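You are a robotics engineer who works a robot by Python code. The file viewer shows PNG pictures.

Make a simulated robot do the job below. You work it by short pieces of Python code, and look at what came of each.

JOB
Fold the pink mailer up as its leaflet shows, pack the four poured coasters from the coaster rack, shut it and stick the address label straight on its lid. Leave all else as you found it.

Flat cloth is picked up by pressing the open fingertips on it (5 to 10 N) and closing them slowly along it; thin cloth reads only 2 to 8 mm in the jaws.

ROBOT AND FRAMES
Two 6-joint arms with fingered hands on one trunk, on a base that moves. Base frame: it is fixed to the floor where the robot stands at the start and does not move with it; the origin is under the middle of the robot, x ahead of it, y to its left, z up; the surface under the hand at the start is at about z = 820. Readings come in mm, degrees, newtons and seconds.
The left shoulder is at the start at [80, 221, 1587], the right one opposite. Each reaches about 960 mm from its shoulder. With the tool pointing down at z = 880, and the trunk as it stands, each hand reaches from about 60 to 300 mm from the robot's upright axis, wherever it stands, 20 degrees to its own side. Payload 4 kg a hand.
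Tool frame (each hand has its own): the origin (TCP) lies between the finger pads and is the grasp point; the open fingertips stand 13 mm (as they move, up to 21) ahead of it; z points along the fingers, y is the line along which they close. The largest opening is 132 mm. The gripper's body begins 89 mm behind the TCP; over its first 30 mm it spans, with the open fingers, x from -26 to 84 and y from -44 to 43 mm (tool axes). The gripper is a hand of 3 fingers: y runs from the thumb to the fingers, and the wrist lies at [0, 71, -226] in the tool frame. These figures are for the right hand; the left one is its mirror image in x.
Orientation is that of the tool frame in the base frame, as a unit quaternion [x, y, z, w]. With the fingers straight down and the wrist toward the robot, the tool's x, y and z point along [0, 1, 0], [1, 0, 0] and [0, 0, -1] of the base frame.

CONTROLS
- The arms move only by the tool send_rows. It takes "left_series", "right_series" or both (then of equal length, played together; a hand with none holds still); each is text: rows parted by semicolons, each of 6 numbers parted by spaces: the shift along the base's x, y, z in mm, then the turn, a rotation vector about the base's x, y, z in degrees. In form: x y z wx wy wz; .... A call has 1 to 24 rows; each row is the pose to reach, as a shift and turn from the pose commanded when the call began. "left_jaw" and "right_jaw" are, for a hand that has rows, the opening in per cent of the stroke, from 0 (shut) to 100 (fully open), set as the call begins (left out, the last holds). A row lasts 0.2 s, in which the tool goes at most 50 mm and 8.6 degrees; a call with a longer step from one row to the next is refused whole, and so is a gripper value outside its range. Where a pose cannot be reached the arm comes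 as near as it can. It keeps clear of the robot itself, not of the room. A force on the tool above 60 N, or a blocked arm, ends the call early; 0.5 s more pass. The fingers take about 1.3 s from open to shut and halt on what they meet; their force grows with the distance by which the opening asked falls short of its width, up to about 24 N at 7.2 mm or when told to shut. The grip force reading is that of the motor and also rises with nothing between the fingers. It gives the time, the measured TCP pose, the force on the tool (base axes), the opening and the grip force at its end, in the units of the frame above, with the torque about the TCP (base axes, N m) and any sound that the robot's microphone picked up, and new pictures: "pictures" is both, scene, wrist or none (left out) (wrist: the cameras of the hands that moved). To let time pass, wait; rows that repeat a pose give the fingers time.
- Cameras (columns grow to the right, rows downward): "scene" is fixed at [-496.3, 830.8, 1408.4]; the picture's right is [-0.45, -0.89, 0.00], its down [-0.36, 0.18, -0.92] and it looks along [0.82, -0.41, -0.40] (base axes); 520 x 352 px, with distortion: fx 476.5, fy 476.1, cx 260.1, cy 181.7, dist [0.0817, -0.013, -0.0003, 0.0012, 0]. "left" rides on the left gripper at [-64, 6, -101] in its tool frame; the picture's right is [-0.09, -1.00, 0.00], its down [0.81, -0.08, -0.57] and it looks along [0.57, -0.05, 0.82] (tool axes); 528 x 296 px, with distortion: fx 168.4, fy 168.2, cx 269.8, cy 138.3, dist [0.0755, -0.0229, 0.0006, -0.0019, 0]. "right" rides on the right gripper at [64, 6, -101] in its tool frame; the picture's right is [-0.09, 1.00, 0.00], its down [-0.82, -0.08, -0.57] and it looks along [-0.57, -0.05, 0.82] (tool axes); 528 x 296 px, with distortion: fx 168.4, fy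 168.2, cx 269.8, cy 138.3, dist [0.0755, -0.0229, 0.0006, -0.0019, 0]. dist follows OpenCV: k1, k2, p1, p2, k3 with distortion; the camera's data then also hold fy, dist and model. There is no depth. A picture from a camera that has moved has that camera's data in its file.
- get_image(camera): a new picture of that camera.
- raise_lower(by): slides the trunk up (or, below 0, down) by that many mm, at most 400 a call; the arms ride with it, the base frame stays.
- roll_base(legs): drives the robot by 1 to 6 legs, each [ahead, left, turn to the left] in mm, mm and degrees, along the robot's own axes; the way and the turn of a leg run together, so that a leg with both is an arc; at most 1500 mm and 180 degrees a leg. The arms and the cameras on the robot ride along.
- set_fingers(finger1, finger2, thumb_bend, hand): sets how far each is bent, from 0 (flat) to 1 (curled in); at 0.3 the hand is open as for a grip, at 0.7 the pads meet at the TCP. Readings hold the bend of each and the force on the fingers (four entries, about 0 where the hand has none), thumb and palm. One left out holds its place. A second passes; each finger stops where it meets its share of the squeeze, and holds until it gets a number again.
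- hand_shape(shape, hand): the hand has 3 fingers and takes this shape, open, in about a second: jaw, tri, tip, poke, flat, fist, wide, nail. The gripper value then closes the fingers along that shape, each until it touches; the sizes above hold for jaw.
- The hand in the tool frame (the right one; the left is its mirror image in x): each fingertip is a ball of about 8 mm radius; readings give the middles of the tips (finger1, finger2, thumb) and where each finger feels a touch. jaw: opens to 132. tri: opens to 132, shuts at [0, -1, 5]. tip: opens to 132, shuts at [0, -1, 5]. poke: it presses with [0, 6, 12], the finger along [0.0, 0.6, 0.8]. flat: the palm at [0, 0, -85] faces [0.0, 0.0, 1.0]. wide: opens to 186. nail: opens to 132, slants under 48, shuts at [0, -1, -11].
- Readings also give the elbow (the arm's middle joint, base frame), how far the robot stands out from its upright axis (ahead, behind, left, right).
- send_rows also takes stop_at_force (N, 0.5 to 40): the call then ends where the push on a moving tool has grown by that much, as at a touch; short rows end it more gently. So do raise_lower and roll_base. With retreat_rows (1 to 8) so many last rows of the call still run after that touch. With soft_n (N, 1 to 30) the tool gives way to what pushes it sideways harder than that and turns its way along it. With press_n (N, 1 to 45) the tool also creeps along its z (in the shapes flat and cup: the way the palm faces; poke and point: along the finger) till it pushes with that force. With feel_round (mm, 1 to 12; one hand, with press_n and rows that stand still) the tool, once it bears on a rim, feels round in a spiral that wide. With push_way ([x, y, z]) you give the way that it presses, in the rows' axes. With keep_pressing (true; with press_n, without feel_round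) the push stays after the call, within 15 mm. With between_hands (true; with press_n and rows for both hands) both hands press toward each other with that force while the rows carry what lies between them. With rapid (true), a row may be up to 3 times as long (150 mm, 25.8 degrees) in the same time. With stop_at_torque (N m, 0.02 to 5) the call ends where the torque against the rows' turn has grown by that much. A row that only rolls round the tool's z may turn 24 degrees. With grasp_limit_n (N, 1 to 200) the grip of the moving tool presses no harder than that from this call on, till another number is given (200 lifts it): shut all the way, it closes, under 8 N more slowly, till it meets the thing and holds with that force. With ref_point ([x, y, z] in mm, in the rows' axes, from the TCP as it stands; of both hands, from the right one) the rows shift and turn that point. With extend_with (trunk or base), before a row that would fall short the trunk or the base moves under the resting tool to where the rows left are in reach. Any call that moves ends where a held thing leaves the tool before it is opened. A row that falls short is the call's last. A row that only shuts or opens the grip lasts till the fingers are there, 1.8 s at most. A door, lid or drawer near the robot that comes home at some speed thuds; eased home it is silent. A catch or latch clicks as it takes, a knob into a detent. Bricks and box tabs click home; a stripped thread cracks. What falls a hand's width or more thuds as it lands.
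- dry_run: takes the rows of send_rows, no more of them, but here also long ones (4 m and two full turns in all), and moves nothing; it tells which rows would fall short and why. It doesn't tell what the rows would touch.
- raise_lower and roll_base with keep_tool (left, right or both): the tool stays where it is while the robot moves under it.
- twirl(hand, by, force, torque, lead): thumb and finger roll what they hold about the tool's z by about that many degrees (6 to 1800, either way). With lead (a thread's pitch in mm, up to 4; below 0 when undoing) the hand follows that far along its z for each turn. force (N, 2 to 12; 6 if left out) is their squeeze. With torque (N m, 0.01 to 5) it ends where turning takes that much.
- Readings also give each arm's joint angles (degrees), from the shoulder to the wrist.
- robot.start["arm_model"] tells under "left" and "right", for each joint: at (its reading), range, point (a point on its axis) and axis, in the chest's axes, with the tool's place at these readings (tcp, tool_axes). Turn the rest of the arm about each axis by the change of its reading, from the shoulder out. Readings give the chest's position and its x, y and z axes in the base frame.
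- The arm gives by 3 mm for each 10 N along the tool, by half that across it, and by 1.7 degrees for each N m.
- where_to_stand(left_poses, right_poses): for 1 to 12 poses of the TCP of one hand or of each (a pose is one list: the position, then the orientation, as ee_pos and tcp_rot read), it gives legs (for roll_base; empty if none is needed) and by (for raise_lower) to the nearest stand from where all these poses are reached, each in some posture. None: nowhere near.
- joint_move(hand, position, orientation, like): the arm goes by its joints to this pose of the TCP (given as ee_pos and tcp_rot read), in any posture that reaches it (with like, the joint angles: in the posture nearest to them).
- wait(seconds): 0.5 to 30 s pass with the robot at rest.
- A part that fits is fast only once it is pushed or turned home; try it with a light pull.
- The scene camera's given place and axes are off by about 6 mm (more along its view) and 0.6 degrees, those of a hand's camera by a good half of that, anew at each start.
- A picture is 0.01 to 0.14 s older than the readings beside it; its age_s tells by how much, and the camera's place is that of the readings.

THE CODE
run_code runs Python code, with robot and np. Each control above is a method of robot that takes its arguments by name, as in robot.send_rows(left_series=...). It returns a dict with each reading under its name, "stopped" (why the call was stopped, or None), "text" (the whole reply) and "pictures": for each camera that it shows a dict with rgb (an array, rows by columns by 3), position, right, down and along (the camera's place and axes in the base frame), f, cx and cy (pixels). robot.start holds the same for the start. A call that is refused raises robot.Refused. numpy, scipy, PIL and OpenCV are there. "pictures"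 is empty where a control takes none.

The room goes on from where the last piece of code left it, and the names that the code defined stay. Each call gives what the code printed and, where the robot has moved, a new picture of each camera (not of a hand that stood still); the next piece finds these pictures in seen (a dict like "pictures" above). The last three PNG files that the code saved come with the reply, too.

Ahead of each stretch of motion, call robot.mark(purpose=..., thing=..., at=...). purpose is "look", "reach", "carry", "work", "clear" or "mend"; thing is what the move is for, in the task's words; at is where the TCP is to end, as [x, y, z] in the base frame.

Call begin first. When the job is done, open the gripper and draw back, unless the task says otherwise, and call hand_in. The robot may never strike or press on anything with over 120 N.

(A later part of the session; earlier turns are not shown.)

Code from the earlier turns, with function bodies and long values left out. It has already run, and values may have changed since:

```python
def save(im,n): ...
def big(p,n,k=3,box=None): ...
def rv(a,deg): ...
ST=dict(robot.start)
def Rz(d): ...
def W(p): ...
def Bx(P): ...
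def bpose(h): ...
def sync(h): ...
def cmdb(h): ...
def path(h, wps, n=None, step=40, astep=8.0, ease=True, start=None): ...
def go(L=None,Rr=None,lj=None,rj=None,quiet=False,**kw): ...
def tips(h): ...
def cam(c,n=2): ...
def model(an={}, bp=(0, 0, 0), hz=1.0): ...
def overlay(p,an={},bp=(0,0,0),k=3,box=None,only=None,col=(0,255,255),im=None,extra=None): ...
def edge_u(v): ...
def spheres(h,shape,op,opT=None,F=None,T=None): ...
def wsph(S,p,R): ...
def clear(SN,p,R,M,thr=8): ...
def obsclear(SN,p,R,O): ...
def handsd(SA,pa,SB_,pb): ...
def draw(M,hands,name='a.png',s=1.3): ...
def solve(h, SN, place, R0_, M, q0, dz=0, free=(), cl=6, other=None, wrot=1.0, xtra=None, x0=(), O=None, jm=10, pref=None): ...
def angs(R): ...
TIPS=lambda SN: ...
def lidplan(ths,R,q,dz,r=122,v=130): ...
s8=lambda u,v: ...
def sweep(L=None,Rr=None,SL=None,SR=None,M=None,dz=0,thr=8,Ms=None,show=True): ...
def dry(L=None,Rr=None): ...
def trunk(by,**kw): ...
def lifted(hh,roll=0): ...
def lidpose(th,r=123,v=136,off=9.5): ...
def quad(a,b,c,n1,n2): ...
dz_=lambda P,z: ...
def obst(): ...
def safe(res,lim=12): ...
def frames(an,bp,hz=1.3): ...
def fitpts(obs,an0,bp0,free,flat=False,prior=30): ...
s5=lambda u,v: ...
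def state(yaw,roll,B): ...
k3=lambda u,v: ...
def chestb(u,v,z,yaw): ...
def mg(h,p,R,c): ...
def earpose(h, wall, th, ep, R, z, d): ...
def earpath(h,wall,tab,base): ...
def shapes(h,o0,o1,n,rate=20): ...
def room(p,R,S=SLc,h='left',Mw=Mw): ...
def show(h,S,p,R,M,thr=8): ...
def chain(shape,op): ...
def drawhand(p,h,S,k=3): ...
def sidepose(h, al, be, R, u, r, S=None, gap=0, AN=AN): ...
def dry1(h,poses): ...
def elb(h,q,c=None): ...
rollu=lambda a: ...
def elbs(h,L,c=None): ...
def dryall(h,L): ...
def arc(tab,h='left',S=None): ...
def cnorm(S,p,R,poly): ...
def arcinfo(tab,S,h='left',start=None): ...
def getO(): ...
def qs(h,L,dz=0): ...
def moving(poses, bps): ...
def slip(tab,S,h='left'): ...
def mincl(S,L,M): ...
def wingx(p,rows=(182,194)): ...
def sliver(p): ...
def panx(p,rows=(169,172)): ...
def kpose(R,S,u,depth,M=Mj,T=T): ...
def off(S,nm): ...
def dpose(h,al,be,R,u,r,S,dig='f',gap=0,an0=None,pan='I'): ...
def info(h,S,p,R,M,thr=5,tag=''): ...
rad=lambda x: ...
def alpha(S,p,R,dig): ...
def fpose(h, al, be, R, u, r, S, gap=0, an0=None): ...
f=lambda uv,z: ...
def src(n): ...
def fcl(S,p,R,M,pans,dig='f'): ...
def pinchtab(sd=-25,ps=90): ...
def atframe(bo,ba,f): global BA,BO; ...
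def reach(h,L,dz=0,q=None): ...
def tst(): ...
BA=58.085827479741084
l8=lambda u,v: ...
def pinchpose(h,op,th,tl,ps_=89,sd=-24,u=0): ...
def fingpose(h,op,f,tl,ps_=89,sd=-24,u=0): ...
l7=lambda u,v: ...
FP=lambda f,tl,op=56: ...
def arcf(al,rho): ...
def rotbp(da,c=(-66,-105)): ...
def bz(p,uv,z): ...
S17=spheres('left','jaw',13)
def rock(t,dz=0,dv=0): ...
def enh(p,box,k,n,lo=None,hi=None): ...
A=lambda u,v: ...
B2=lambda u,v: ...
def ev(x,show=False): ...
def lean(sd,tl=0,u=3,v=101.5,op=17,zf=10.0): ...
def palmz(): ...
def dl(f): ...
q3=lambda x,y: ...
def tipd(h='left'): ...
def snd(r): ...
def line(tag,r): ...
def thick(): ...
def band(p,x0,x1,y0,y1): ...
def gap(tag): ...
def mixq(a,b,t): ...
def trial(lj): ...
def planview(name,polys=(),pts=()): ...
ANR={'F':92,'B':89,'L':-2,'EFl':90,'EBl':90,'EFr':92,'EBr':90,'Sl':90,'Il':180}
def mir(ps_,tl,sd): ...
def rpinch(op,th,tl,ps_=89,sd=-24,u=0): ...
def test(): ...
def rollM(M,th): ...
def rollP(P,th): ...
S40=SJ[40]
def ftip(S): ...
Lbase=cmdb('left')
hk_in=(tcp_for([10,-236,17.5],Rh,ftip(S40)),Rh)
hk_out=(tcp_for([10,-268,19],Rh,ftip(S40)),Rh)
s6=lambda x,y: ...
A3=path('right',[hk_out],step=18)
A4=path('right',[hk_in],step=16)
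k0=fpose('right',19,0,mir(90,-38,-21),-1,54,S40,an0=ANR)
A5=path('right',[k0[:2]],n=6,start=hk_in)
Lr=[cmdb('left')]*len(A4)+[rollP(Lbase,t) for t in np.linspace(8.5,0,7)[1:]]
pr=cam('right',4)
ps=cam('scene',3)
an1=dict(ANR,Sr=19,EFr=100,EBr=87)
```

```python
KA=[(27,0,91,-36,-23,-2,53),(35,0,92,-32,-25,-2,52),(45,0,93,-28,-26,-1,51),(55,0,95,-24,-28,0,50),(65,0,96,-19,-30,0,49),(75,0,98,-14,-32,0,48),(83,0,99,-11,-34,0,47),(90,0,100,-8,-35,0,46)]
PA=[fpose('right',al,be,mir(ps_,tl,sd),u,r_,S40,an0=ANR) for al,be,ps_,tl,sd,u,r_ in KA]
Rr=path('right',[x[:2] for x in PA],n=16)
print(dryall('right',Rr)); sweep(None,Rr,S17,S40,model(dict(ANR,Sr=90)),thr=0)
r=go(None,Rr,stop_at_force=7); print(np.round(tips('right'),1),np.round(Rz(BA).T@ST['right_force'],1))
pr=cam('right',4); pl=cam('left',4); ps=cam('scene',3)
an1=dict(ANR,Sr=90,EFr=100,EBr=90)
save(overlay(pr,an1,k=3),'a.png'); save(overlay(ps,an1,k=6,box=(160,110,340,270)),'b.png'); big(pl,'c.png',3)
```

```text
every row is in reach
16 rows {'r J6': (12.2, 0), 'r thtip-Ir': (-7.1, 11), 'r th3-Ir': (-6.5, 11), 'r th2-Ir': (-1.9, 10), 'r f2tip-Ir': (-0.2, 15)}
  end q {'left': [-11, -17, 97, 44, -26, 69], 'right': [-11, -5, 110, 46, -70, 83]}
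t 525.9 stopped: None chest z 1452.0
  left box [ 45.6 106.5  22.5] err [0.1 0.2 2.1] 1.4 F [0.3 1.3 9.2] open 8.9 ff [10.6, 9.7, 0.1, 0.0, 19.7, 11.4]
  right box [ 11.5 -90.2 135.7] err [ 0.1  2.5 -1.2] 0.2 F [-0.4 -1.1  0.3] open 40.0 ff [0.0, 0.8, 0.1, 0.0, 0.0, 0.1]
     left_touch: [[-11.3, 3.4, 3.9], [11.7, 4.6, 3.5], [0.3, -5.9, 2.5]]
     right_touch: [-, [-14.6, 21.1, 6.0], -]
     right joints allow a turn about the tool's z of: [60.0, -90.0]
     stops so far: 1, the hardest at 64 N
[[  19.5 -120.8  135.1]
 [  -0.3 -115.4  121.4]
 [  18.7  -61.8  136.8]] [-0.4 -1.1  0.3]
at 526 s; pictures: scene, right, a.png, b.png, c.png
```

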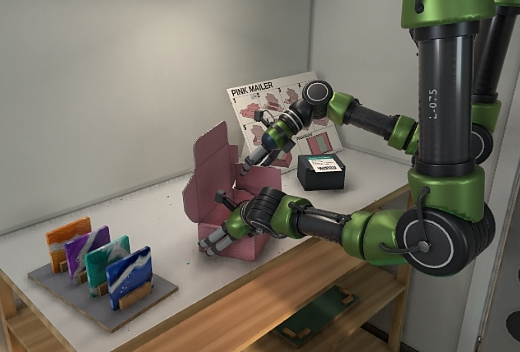

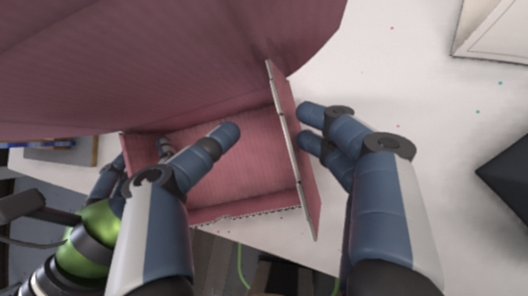

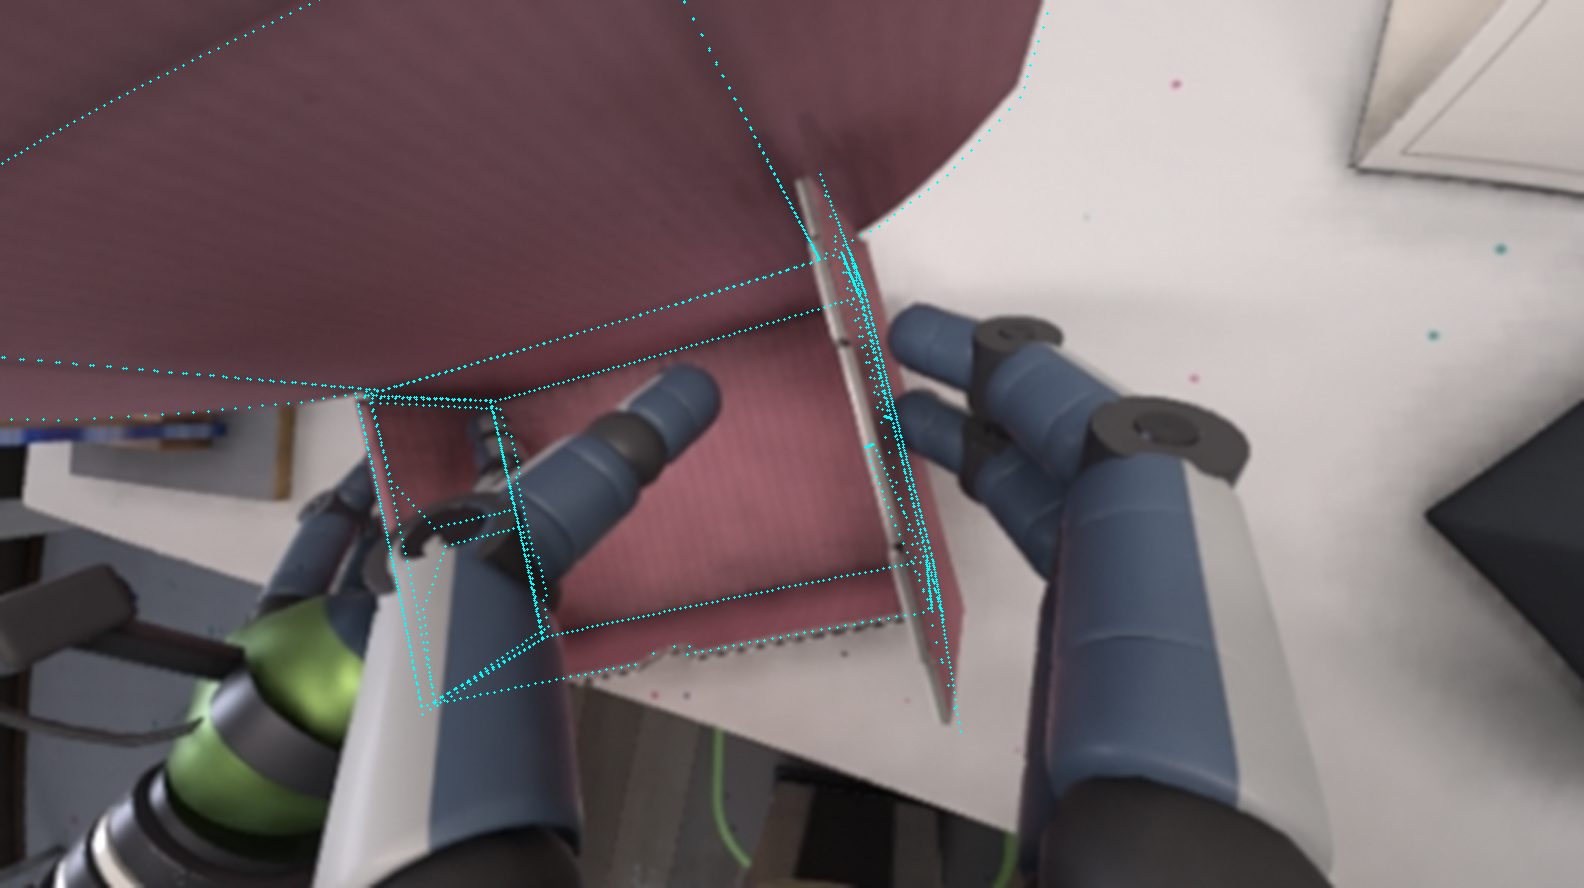

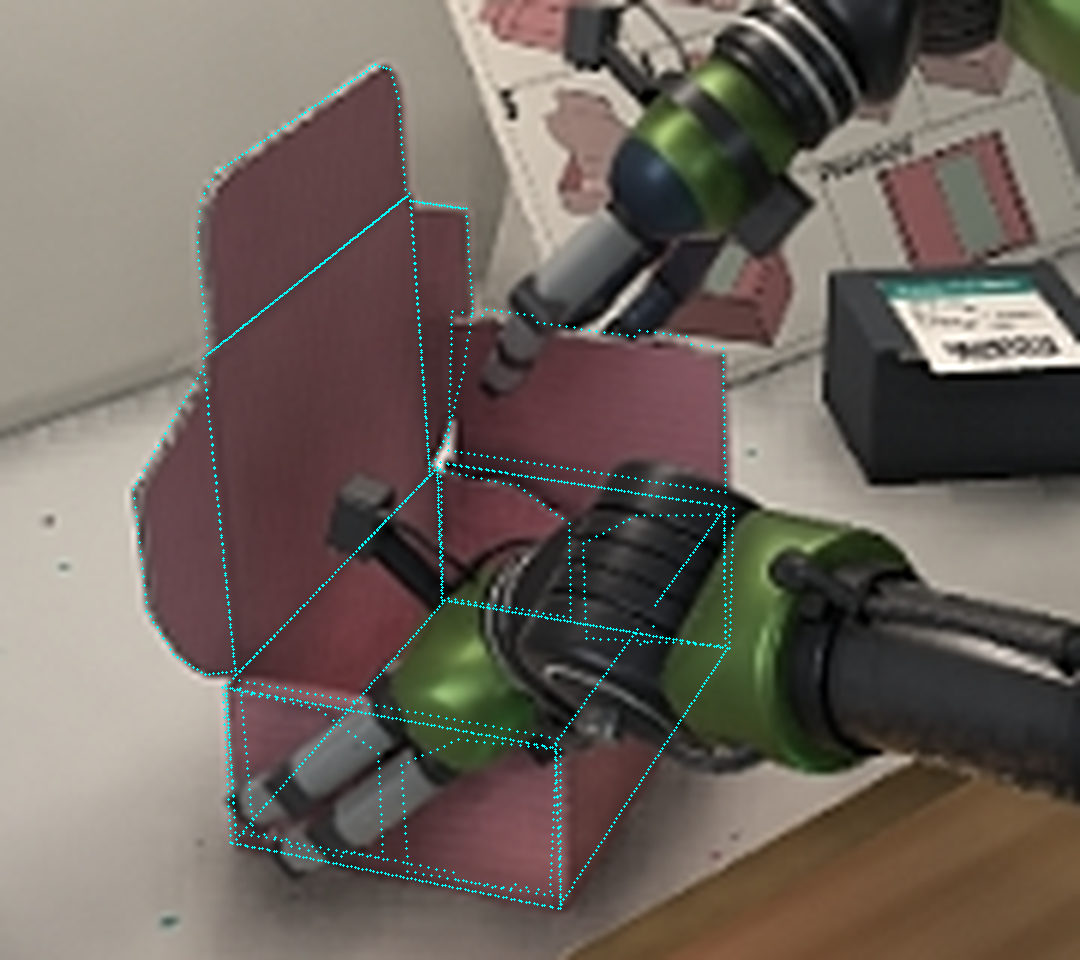

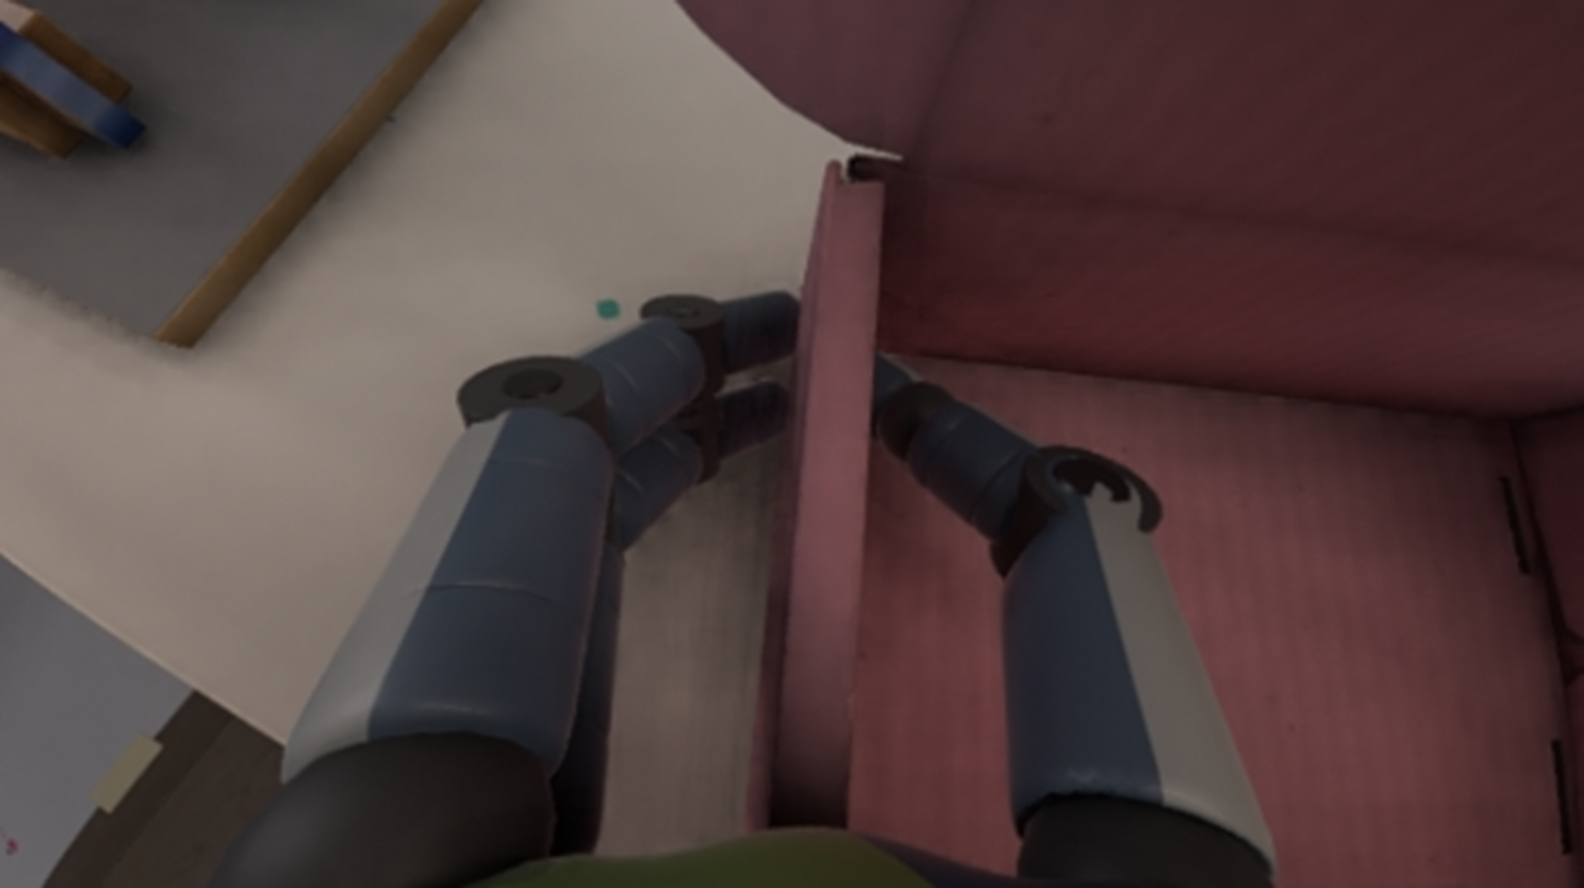

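```python
pr=cam('right',16); big(pr,'c.png',12,(255,50,335,135))
KB=[(90,22,98,-6,-32,0,45),(90,45,96,-6,-30,-2,44),(90,70,94,-7,-27,-3,42),(90,92,92,-9,-24,-3,40)]
PB=[fpose('right',al,be,mir(ps_,tl,sd),u,r_,S40,an0=ANR) for al,be,ps_,tl,sd,u,r_ in KB]
sync('right')
Rr=path('right',[x[:2] for x in PB],n=9); print(dryall('right',Rr))
robot.mark(purpose='work',thing='pink mailer: roll right inner wall over',at=list(map(float,W([0,-101,27]))))
r=go(None,Rr); print(np.round(tips('right'),1),np.round(Rz(BA).T@ST['right_force'],1))
pr=cam('right',4); pl=cam('left',4)
an1=dict(ANR,Sr=90,Ir=92)
save(overlay(pr,an1,k=3,only=['Sr','Pr','Ir','base']),'a.png'); big(pl,'b.png',3)
```

```text
every row is in reach
t 528.3 stopped: None chest z 1452.0
  left box [ 45.6 106.   22.5] err [ 0.1 -0.3  2.1] 1.4 F [0.2 1.2 8.4] open 8.9 ff [9.9, 9.4, 0.0, 0.0, 20.4, 11.5]
  right box [  5.2 -37.2  95.5] err [-1.7  0.   0.1] 0.4 F [ 0.7 -0.6  1.8] open 39.2 ff [0.0, 1.9, 0.0, 0.1, 0.0, 0.1]
     left_touch: [[-10.0, 4.2, 3.1], [12.4, 4.3, 3.7], [0.1, -5.2, 3.1]]
     right_touch: [-, [-15.7, 25.5, 14.0], -]
     right joints allow a turn about the tool's z of: [70.0, -70.0]
     stops so far: 1, the hardest at 64 N
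[[ 17.6 -66.   91.9]
 [ -5.1 -60.   83.2]
 [  7.9  -8.   96.6]] [ 0.7 -0.6  1.8]
at 528 s; pictures: scene, right, c.png, a.png, b.png
```

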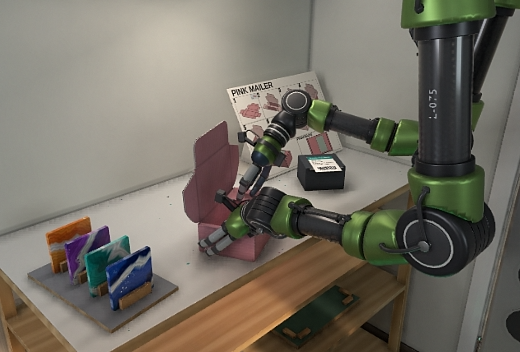

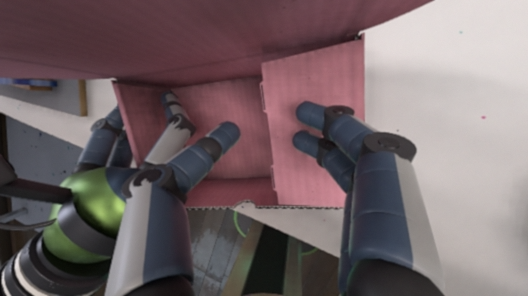

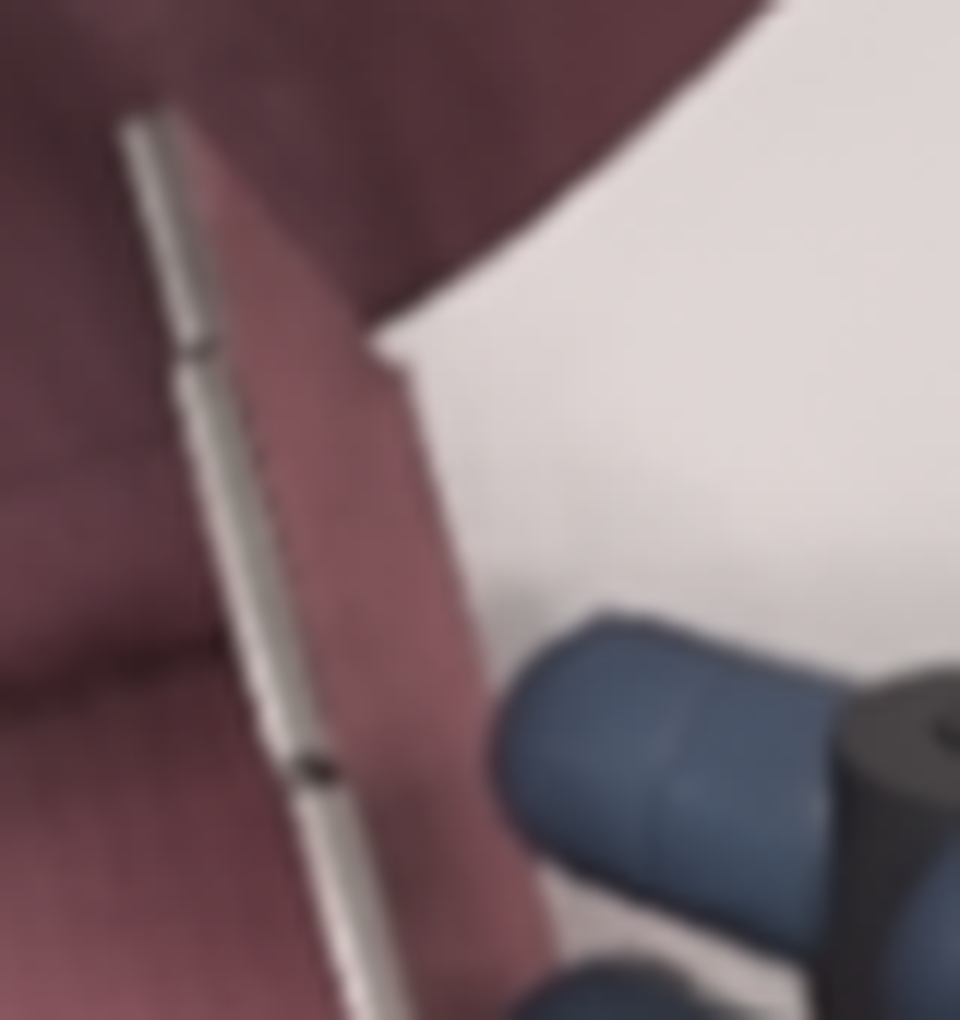

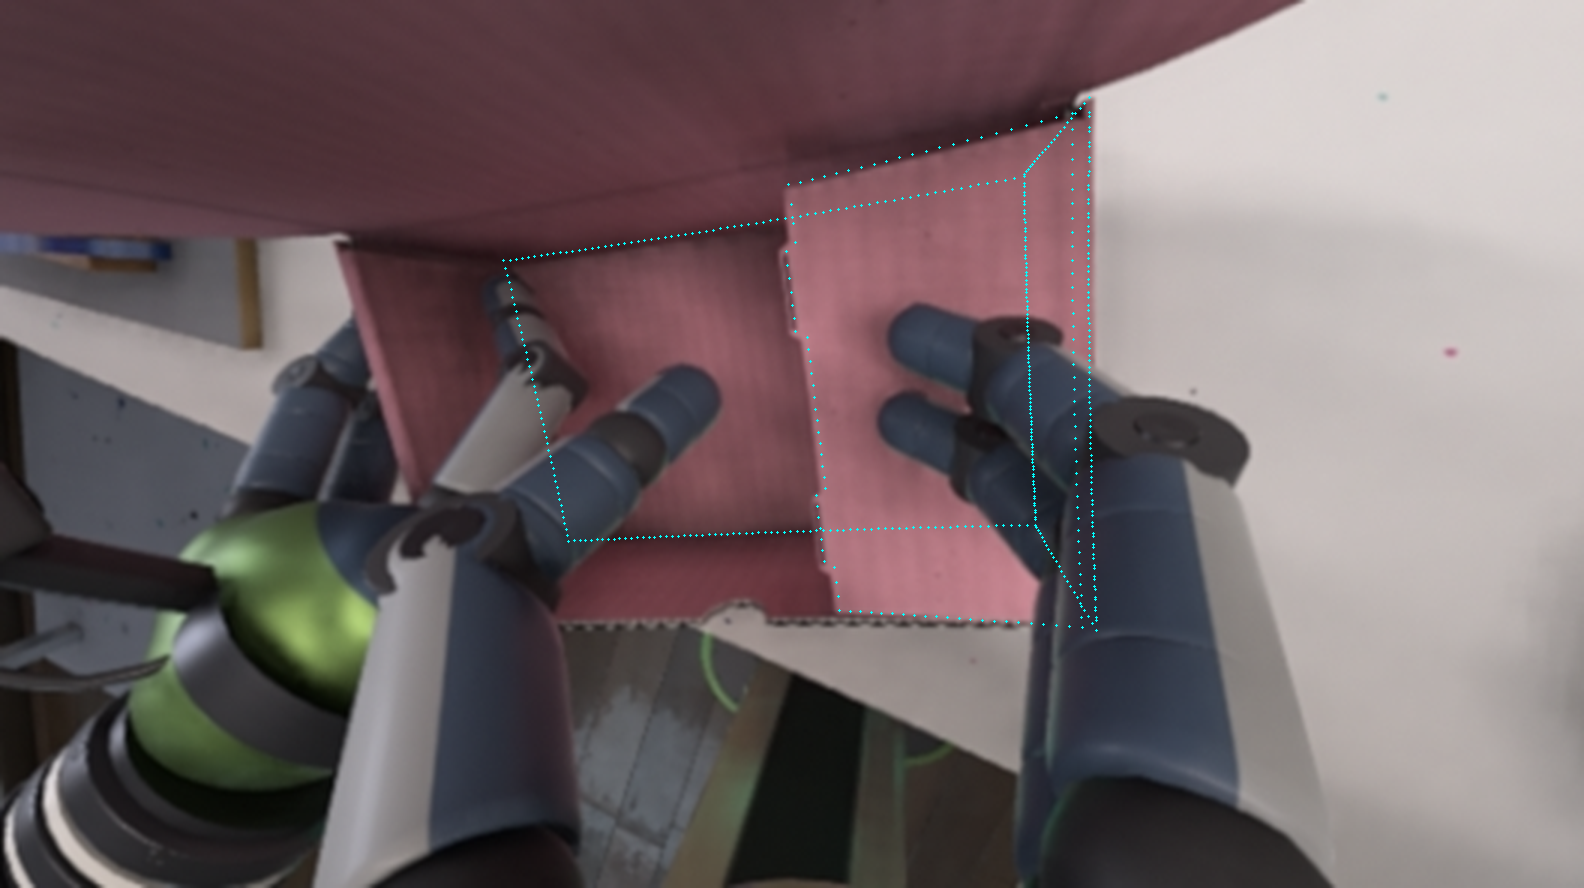

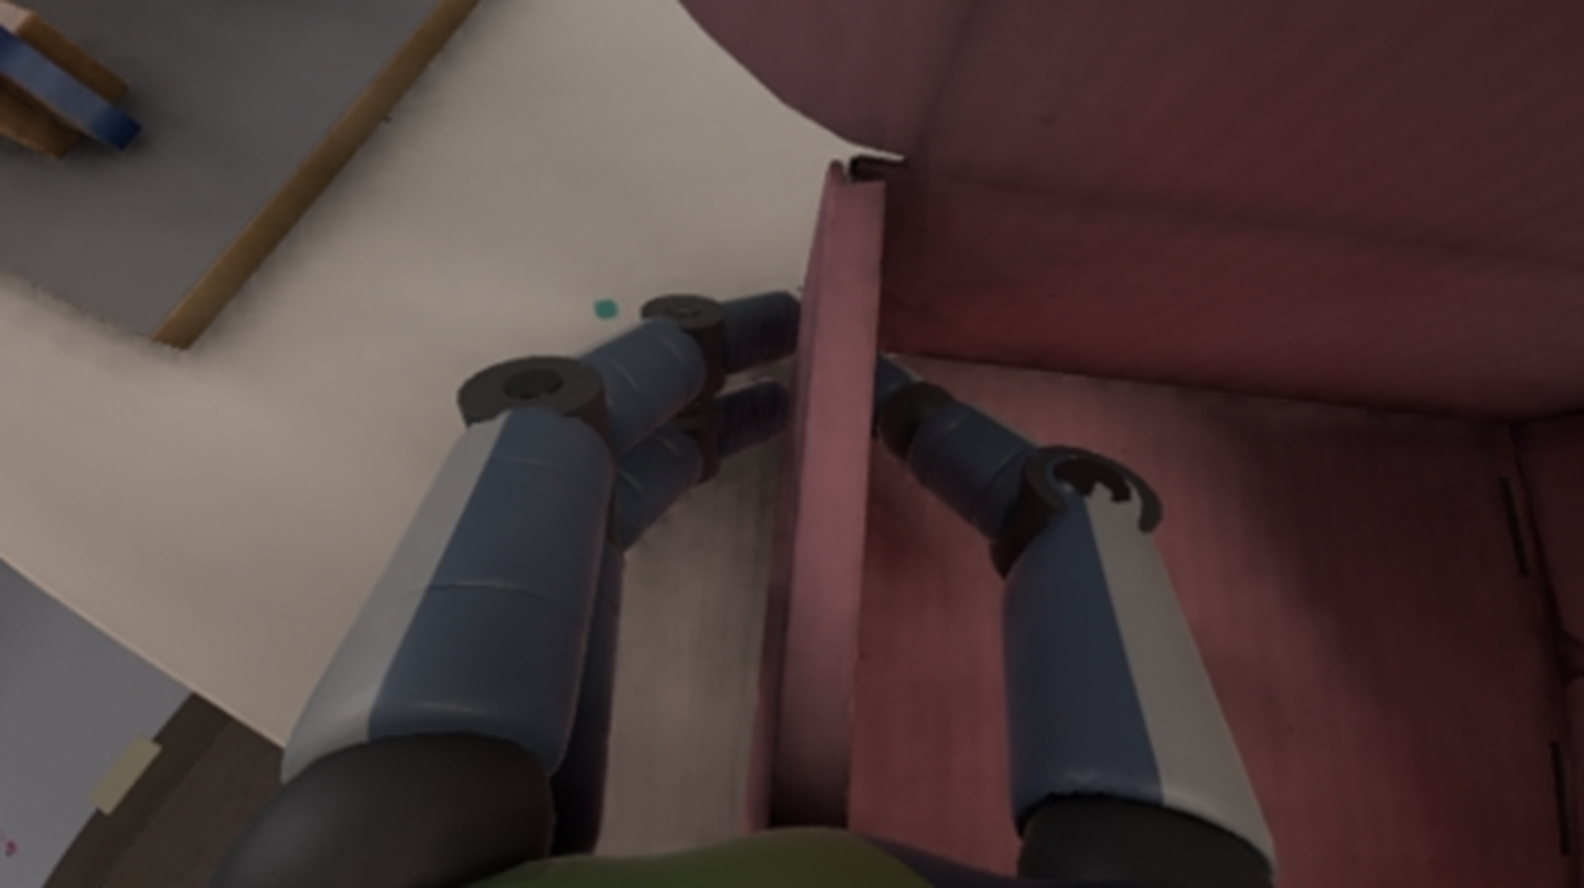

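```python
pr=cam('right',16); big(pr,'c.png',14,(245,55,300,125))
S3=spheres('right','jaw',3); S58=spheres('right','jaw',58)
R_=mir(91,-8,-22)
h1=fpose('right',90,91,R_,-4,39,S3,an0=ANR)
R2=mir(90,6,-19)
h2=dpose('right',90,80,R2,3,55,S3,dig='t',an0=ANR); h3=dpose('right',90,80,R2,3,55,S58,dig='t',an0=ANR)
for t,h_,S in(('h1',h1,S3),('h2',h2,S3),('h3',h3,S58)): info('right',S,h_[0],h_[1],h_[2],6,t)
r=go(None,path('right',[h1[:2]],n=2)+path('right',[h2[:2]],n=3,start=h1[:2]),rj=2.3); print(np.round(tips('right'),1))
pr=cam('right',3); big(pr,'a.png',3)
```

```text
h1 [5, -56, 93] [-91, -8, 22] {'th': [7, -46, 90], 'f1': [18, -66, 91], 'f2': [-4, -64, 82]} {'f23-Ir': 4.5, 'f2tip-Ir': -0.2} {}
h2 [2, -60, 98] [-90, 6, 19] {'th': [3, -51, 93], 'f1': [15, -70, 98], 'f2': [-8, -71, 90]} {'thtip-Ir': -0.2, 'f2tip-Ir': 0.4, 'th3-Ir': 3.4} {}
h3 [2, -88, 101] [-90, 6, 19] {'th': [3, -51, 93], 'f1': [15, -125, 104], 'f2': [-8, -125, 96]} {'thtip-Ir': -0.2, 'th3-Ir': 4.0} {}
t 530.0 stopped: None chest z 1452.0
  left box [ 45.5 106.   22.5] err [ 0.  -0.2  2.1] 1.4 F [-0.1  0.2  8.5] open 8.9 ff [10.1, 9.3, 0.1, 0.0, 20.4, 11.6]
  right box [  0.8 -62.   98.2] err [-0.9 -1.7  0.5] 0.3 F [0.4 0.7 1.6] open 9.0 ff [0.1, 2.5, 0.0, 0.0, 1.5, 0.1]
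     left_touch: [[-10.8, 4.1, 4.4], [12.3, 4.5, 4.4], [0.3, -4.9, 3.0]]
     right_touch: [-, [-16.2, 6.1, 13.5], [-4.9, -9.9, 13.2]]
     right joints allow a turn about the tool's z of: [70.0, -50.0]
     stops so far: 1, the hardest at 64 N
[[ 13.7 -71.   99.7]
 [ -9.3 -71.   91.9]
 [  1.4 -52.4  95.2]]
at 530 s; pictures: scene, right, c.png, a.png
```

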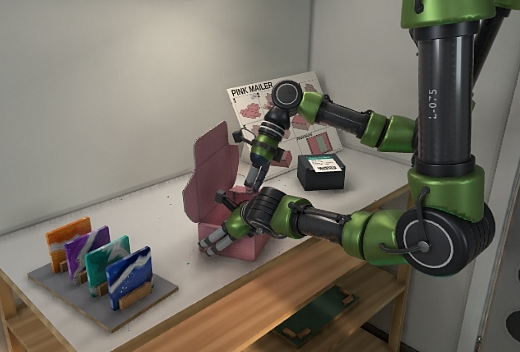

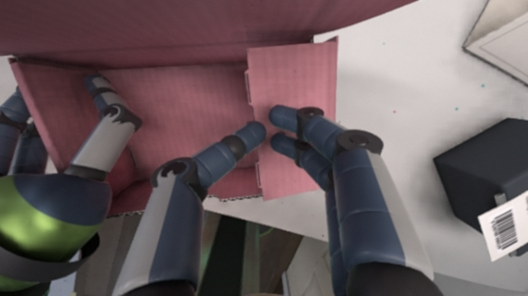

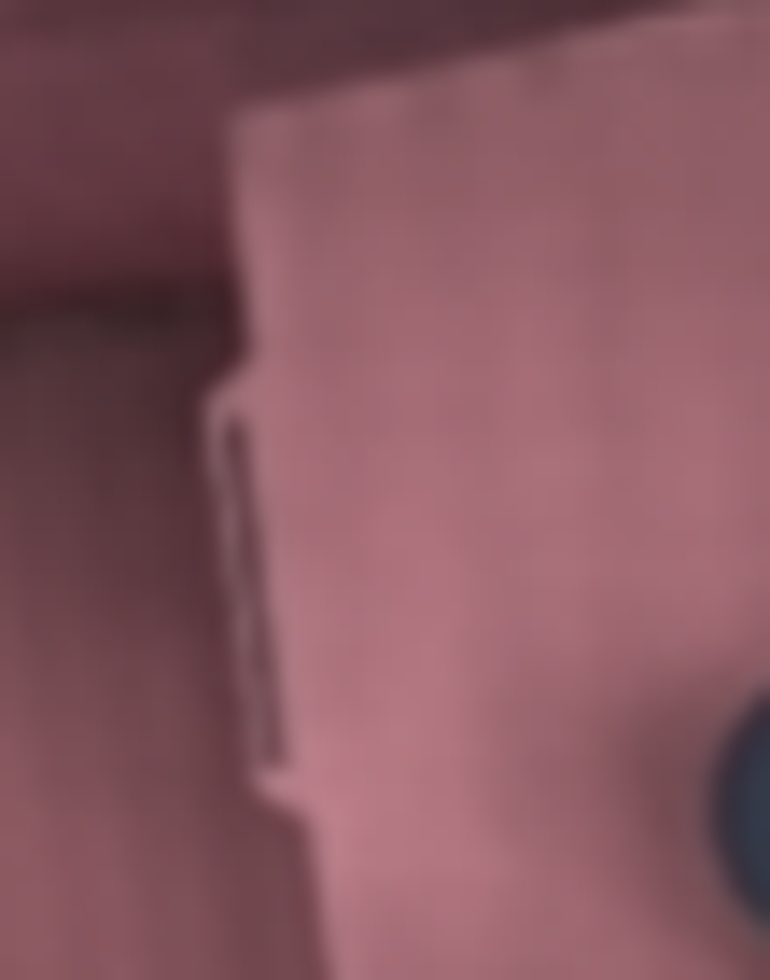

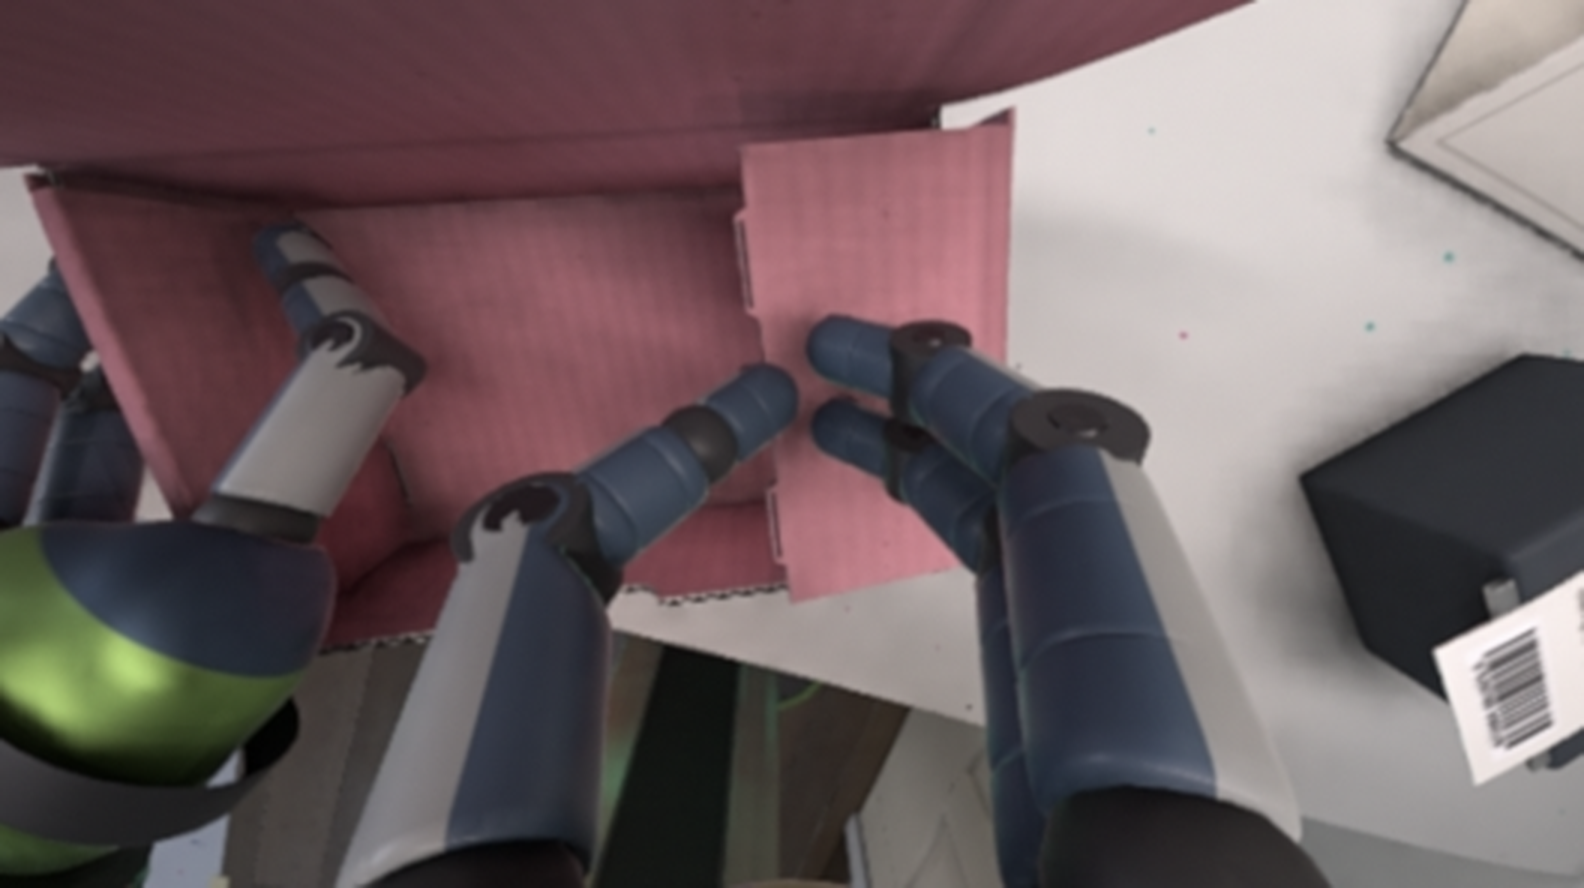

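```python
sync('right')
t=np.array(ST['right_fingertips']); f2=t[1]
Ra=mir(106,0,-20); Rb=mir(122,4,-19); Rc=mir(122,13,-17)
Pa=(np.array([-9,-62,90])-Ra@f2,Ra); Pb=(np.array([-9,-55.5,88])-Rb@f2,Rb); Pc=(np.array([-9,-55.5,88.5])-Rc@f2,Rc)
for P in (Pa,Pb,Pc): print(np.round(P[0]+t@P[1].T,1).tolist())
Rr=path('right',[Pa,Pb,Pc]); print(len(Rr),dryall('right',Rr)); sweep(None,Rr,S17,S3,model(dict(ANR,Sr=90,Ir=86)))
r=go(None,Rr); print(np.round(tips('right'),1))
pr=cam('right',3); big(pr,'a.png',3)
```

```text
[[12.8, -69.1, 98.2], [-9.0, -62.0, 90.0], [6.1, -47.5, 95.5]]
[[10.4, -67.9, 95.9], [-9.0, -55.5, 88.0], [9.8, -45.5, 92.1]]
[[11.2, -67.2, 95.5], [-9.0, -55.5, 88.5], [10.1, -45.3, 89.3]]
6 every row is in reach
6 rows {'r thtip-Ir': (0.1, 5), 'r f2tip-Ir': (0.2, 4), 'r f23-Ir': (6.4, 4), 'r th3-Ir': (3.6, 5)}
  end q {'left': [-11, -17, 97, 43, -26, 70], 'right': [-29, 8, 98, 10, -76, 128]}
t 531.1 stopped: stopped in row 3 (right hand): the held thing left the tool; the commanded pose is now the measured one chest z 1451.4
  left box [ 45.6 105.8  22.6] err [ 0.1 -0.5  2.2] 2.1 F [1.  0.4 1.1] open 8.9 ff [10.6, 9.4, 0.0, 0.0, 19.8, 3.5]
  right box [  2.  -61.2  97.6] err [0. 0. 0.] 0.0 F [-0.3 -0.   1.2] open 5.2 ff [0.0, 0.1, 0.1, 0.0, 0.1, 0.1]
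     left_touch: [[-10.6, 3.9, 3.9], [12.4, 5.2, 4.5], [0.2, -5.0, 2.3]]
     right joints allow a turn about the tool's z of: [60.0, -50.0]
     stops so far: 1, the hardest at 64 N
     stopped in row 3 (right hand): the held thing left the tool; the commanded pose is now the measured one
[[ 13.4 -67.5  99.6]
 [ -9.  -63.9  91.7]
 [  2.3 -57.2  96.9]]
Traceback (most recent call last):
  File "code360", line 8, in <module>
    pr=cam('right',3); big(pr,'a.png',3)
  File "code17", line 4, in cam
    def cam(c,n=2): return cal(avg(c,n),c)
                           ~~~^^^^^^^^^^^^
  File "code16", line 19, in cal
    q=dict(p); R=Rc(p); R2=Rot.from_rotvec(np.radians(x[3:])).as_matrix()@R
                 ~~^^^
TypeError: 'numpy.ndarray' object is not callable
at 531 s; pictures: scene, right
```

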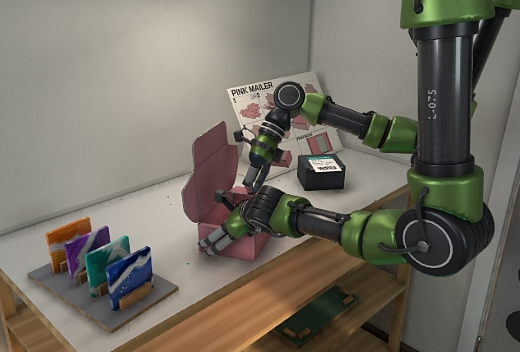

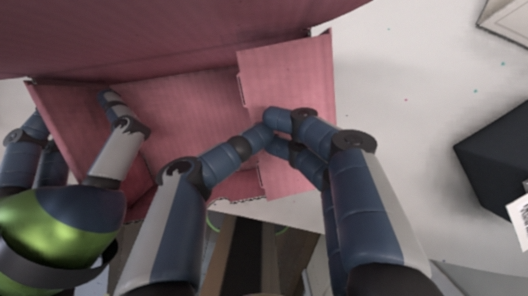

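```python
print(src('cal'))
def Rc(p): return np.column_stack([p['right'],p['down'],p['along']])
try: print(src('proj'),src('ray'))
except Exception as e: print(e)
sync('left'); sync('right')
pr=cam('right',3); save(overlay(pr,dict(ANR,Sr=84,Ir=86),k=3,only=['Sr','Pr','Ir','base']),'a.png')
print(ST['right_fingertips'],angs(bpose('right')[1]),ST['right_force'],ST['right_finger forces'])
```

```text
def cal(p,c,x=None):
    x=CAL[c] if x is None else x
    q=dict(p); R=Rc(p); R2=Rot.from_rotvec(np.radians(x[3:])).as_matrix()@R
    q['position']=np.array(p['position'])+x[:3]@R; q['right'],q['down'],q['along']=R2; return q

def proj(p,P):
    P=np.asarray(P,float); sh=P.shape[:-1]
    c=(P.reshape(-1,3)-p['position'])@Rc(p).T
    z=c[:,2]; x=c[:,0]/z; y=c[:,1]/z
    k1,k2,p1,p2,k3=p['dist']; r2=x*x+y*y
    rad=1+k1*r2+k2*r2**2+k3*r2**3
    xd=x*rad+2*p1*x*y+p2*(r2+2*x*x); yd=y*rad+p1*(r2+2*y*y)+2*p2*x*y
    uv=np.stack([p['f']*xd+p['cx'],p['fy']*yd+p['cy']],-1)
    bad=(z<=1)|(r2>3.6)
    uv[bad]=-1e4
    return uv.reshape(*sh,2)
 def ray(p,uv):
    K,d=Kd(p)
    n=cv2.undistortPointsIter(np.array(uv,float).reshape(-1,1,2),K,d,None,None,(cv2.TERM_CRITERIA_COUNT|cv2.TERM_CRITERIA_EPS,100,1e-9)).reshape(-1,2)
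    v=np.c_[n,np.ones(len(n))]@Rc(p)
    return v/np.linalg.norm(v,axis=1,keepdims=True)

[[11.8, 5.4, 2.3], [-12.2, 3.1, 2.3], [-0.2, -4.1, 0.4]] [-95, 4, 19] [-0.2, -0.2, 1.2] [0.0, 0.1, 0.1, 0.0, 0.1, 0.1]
at 531 s; pictures: a.png
```

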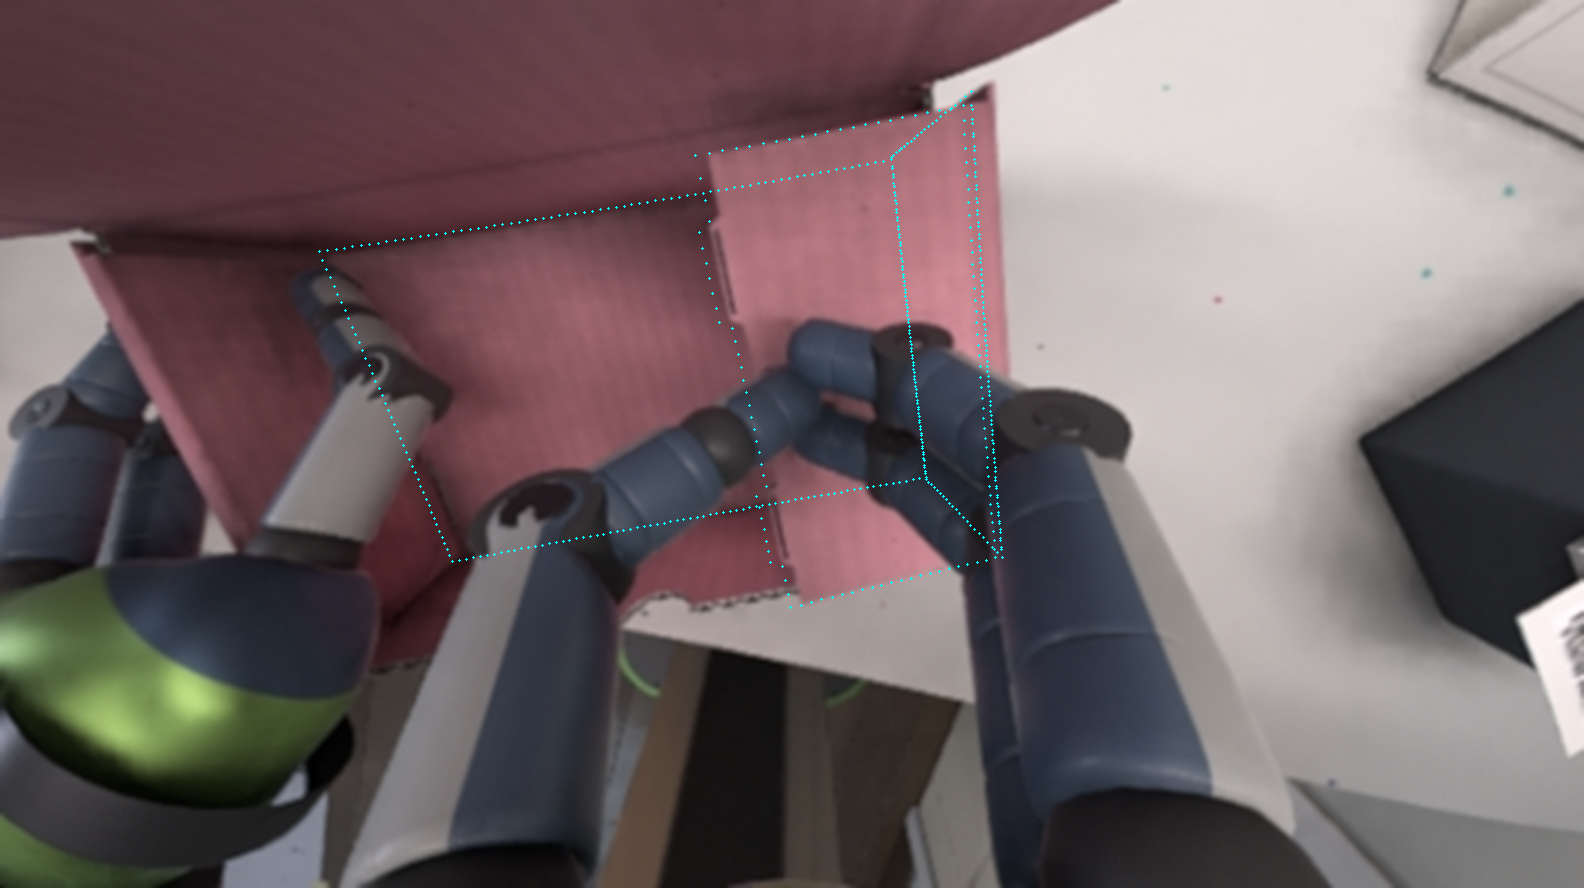

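```python
def Rc(p): return np.array([p['right'],p['down'],p['along']],float)
t=np.array(ST['right_fingertips']); th_=t[2]
Rq=mir(95,20,-13)
Pq=(np.array([2,-47.5,88])-Rq@th_,Rq); print(np.round(Pq[0]+t@Rq.T,1).tolist())
Rr=path('right',[Pq],n=4); sweep(None,Rr,S17,S3,model(dict(ANR,Sr=90,Ir=86)),thr=12)
pL_,RL_=cmdb('left'); Lp=[(pL_+[0,0,-1.0*k],RL_@rv([0,1,0],-0.3*k)) for k in (1,2,3)]
r=go(Lp,Rr); print(np.round(tips('right'),1))
pr=cam('right',3); save(overlay(pr,dict(ANR,Sr=90,Ir=86),k=3,only=['Sr','Pr','Ir','base']),'a.png')
```

```text
[[13.3, -57.2, 92.0], [-9.9, -54.8, 86.2], [2.0, -47.5, 88.0]]
4 rows {'r f23-Ir': (6.8, 3), 'r thtip-Ir': (-4.7, 3), 'r f2tip-Ir': (-0.4, 3), 'r f1tip-Ir': (4.6, 3), 'r th3-Ir': (-1.7, 3), 'r th2-Ir': (6.5, 3), 'r cam-L': (9.5, 3), 'r cam-T': (8.9, 3), 'r f13-Ir': (11.9, 3)}
  end q {'left': [-10, -17, 98, 43, -29, 71], 'right': [-29, 9, 96, 16, -89, 104]}
t 532.4 stopped: None chest z 1452.9
  left box [ 45.5 105.5  22.4] err [-0.1 -0.3  2.8] 0.5 F [ 0.7 -0.1  8.5] open 8.9 ff [10.7, 9.7, 0.1, 0.0, 20.3, 8.2]
  right box [  1.3 -50.1  91. ] err [-0.5  1.1  1.2] 0.3 F [-0.1 -0.3  0.5] open 3.6 ff [0.0, 0.0, 0.2, 0.1, 0.9, 0.0]
     left_touch: [[-10.9, 4.1, 3.4], [11.4, 5.3, 4.6], [0.3, -4.4, 2.8]]
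     right_touch: [-, -, [-4.9, -11.0, 14.7]]
     left joints allow a turn about the tool's z of: [320.0, -20.0]
     right joints allow a turn about the tool's z of: [60.0, -40.0]
     stops so far: 1, the hardest at 64 N
[[ 13.3 -60.2  91.9]
 [-10.1 -61.6  87.5]
 [  3.  -41.3  82.4]]
at 532 s; pictures: scene, right, a.png
```

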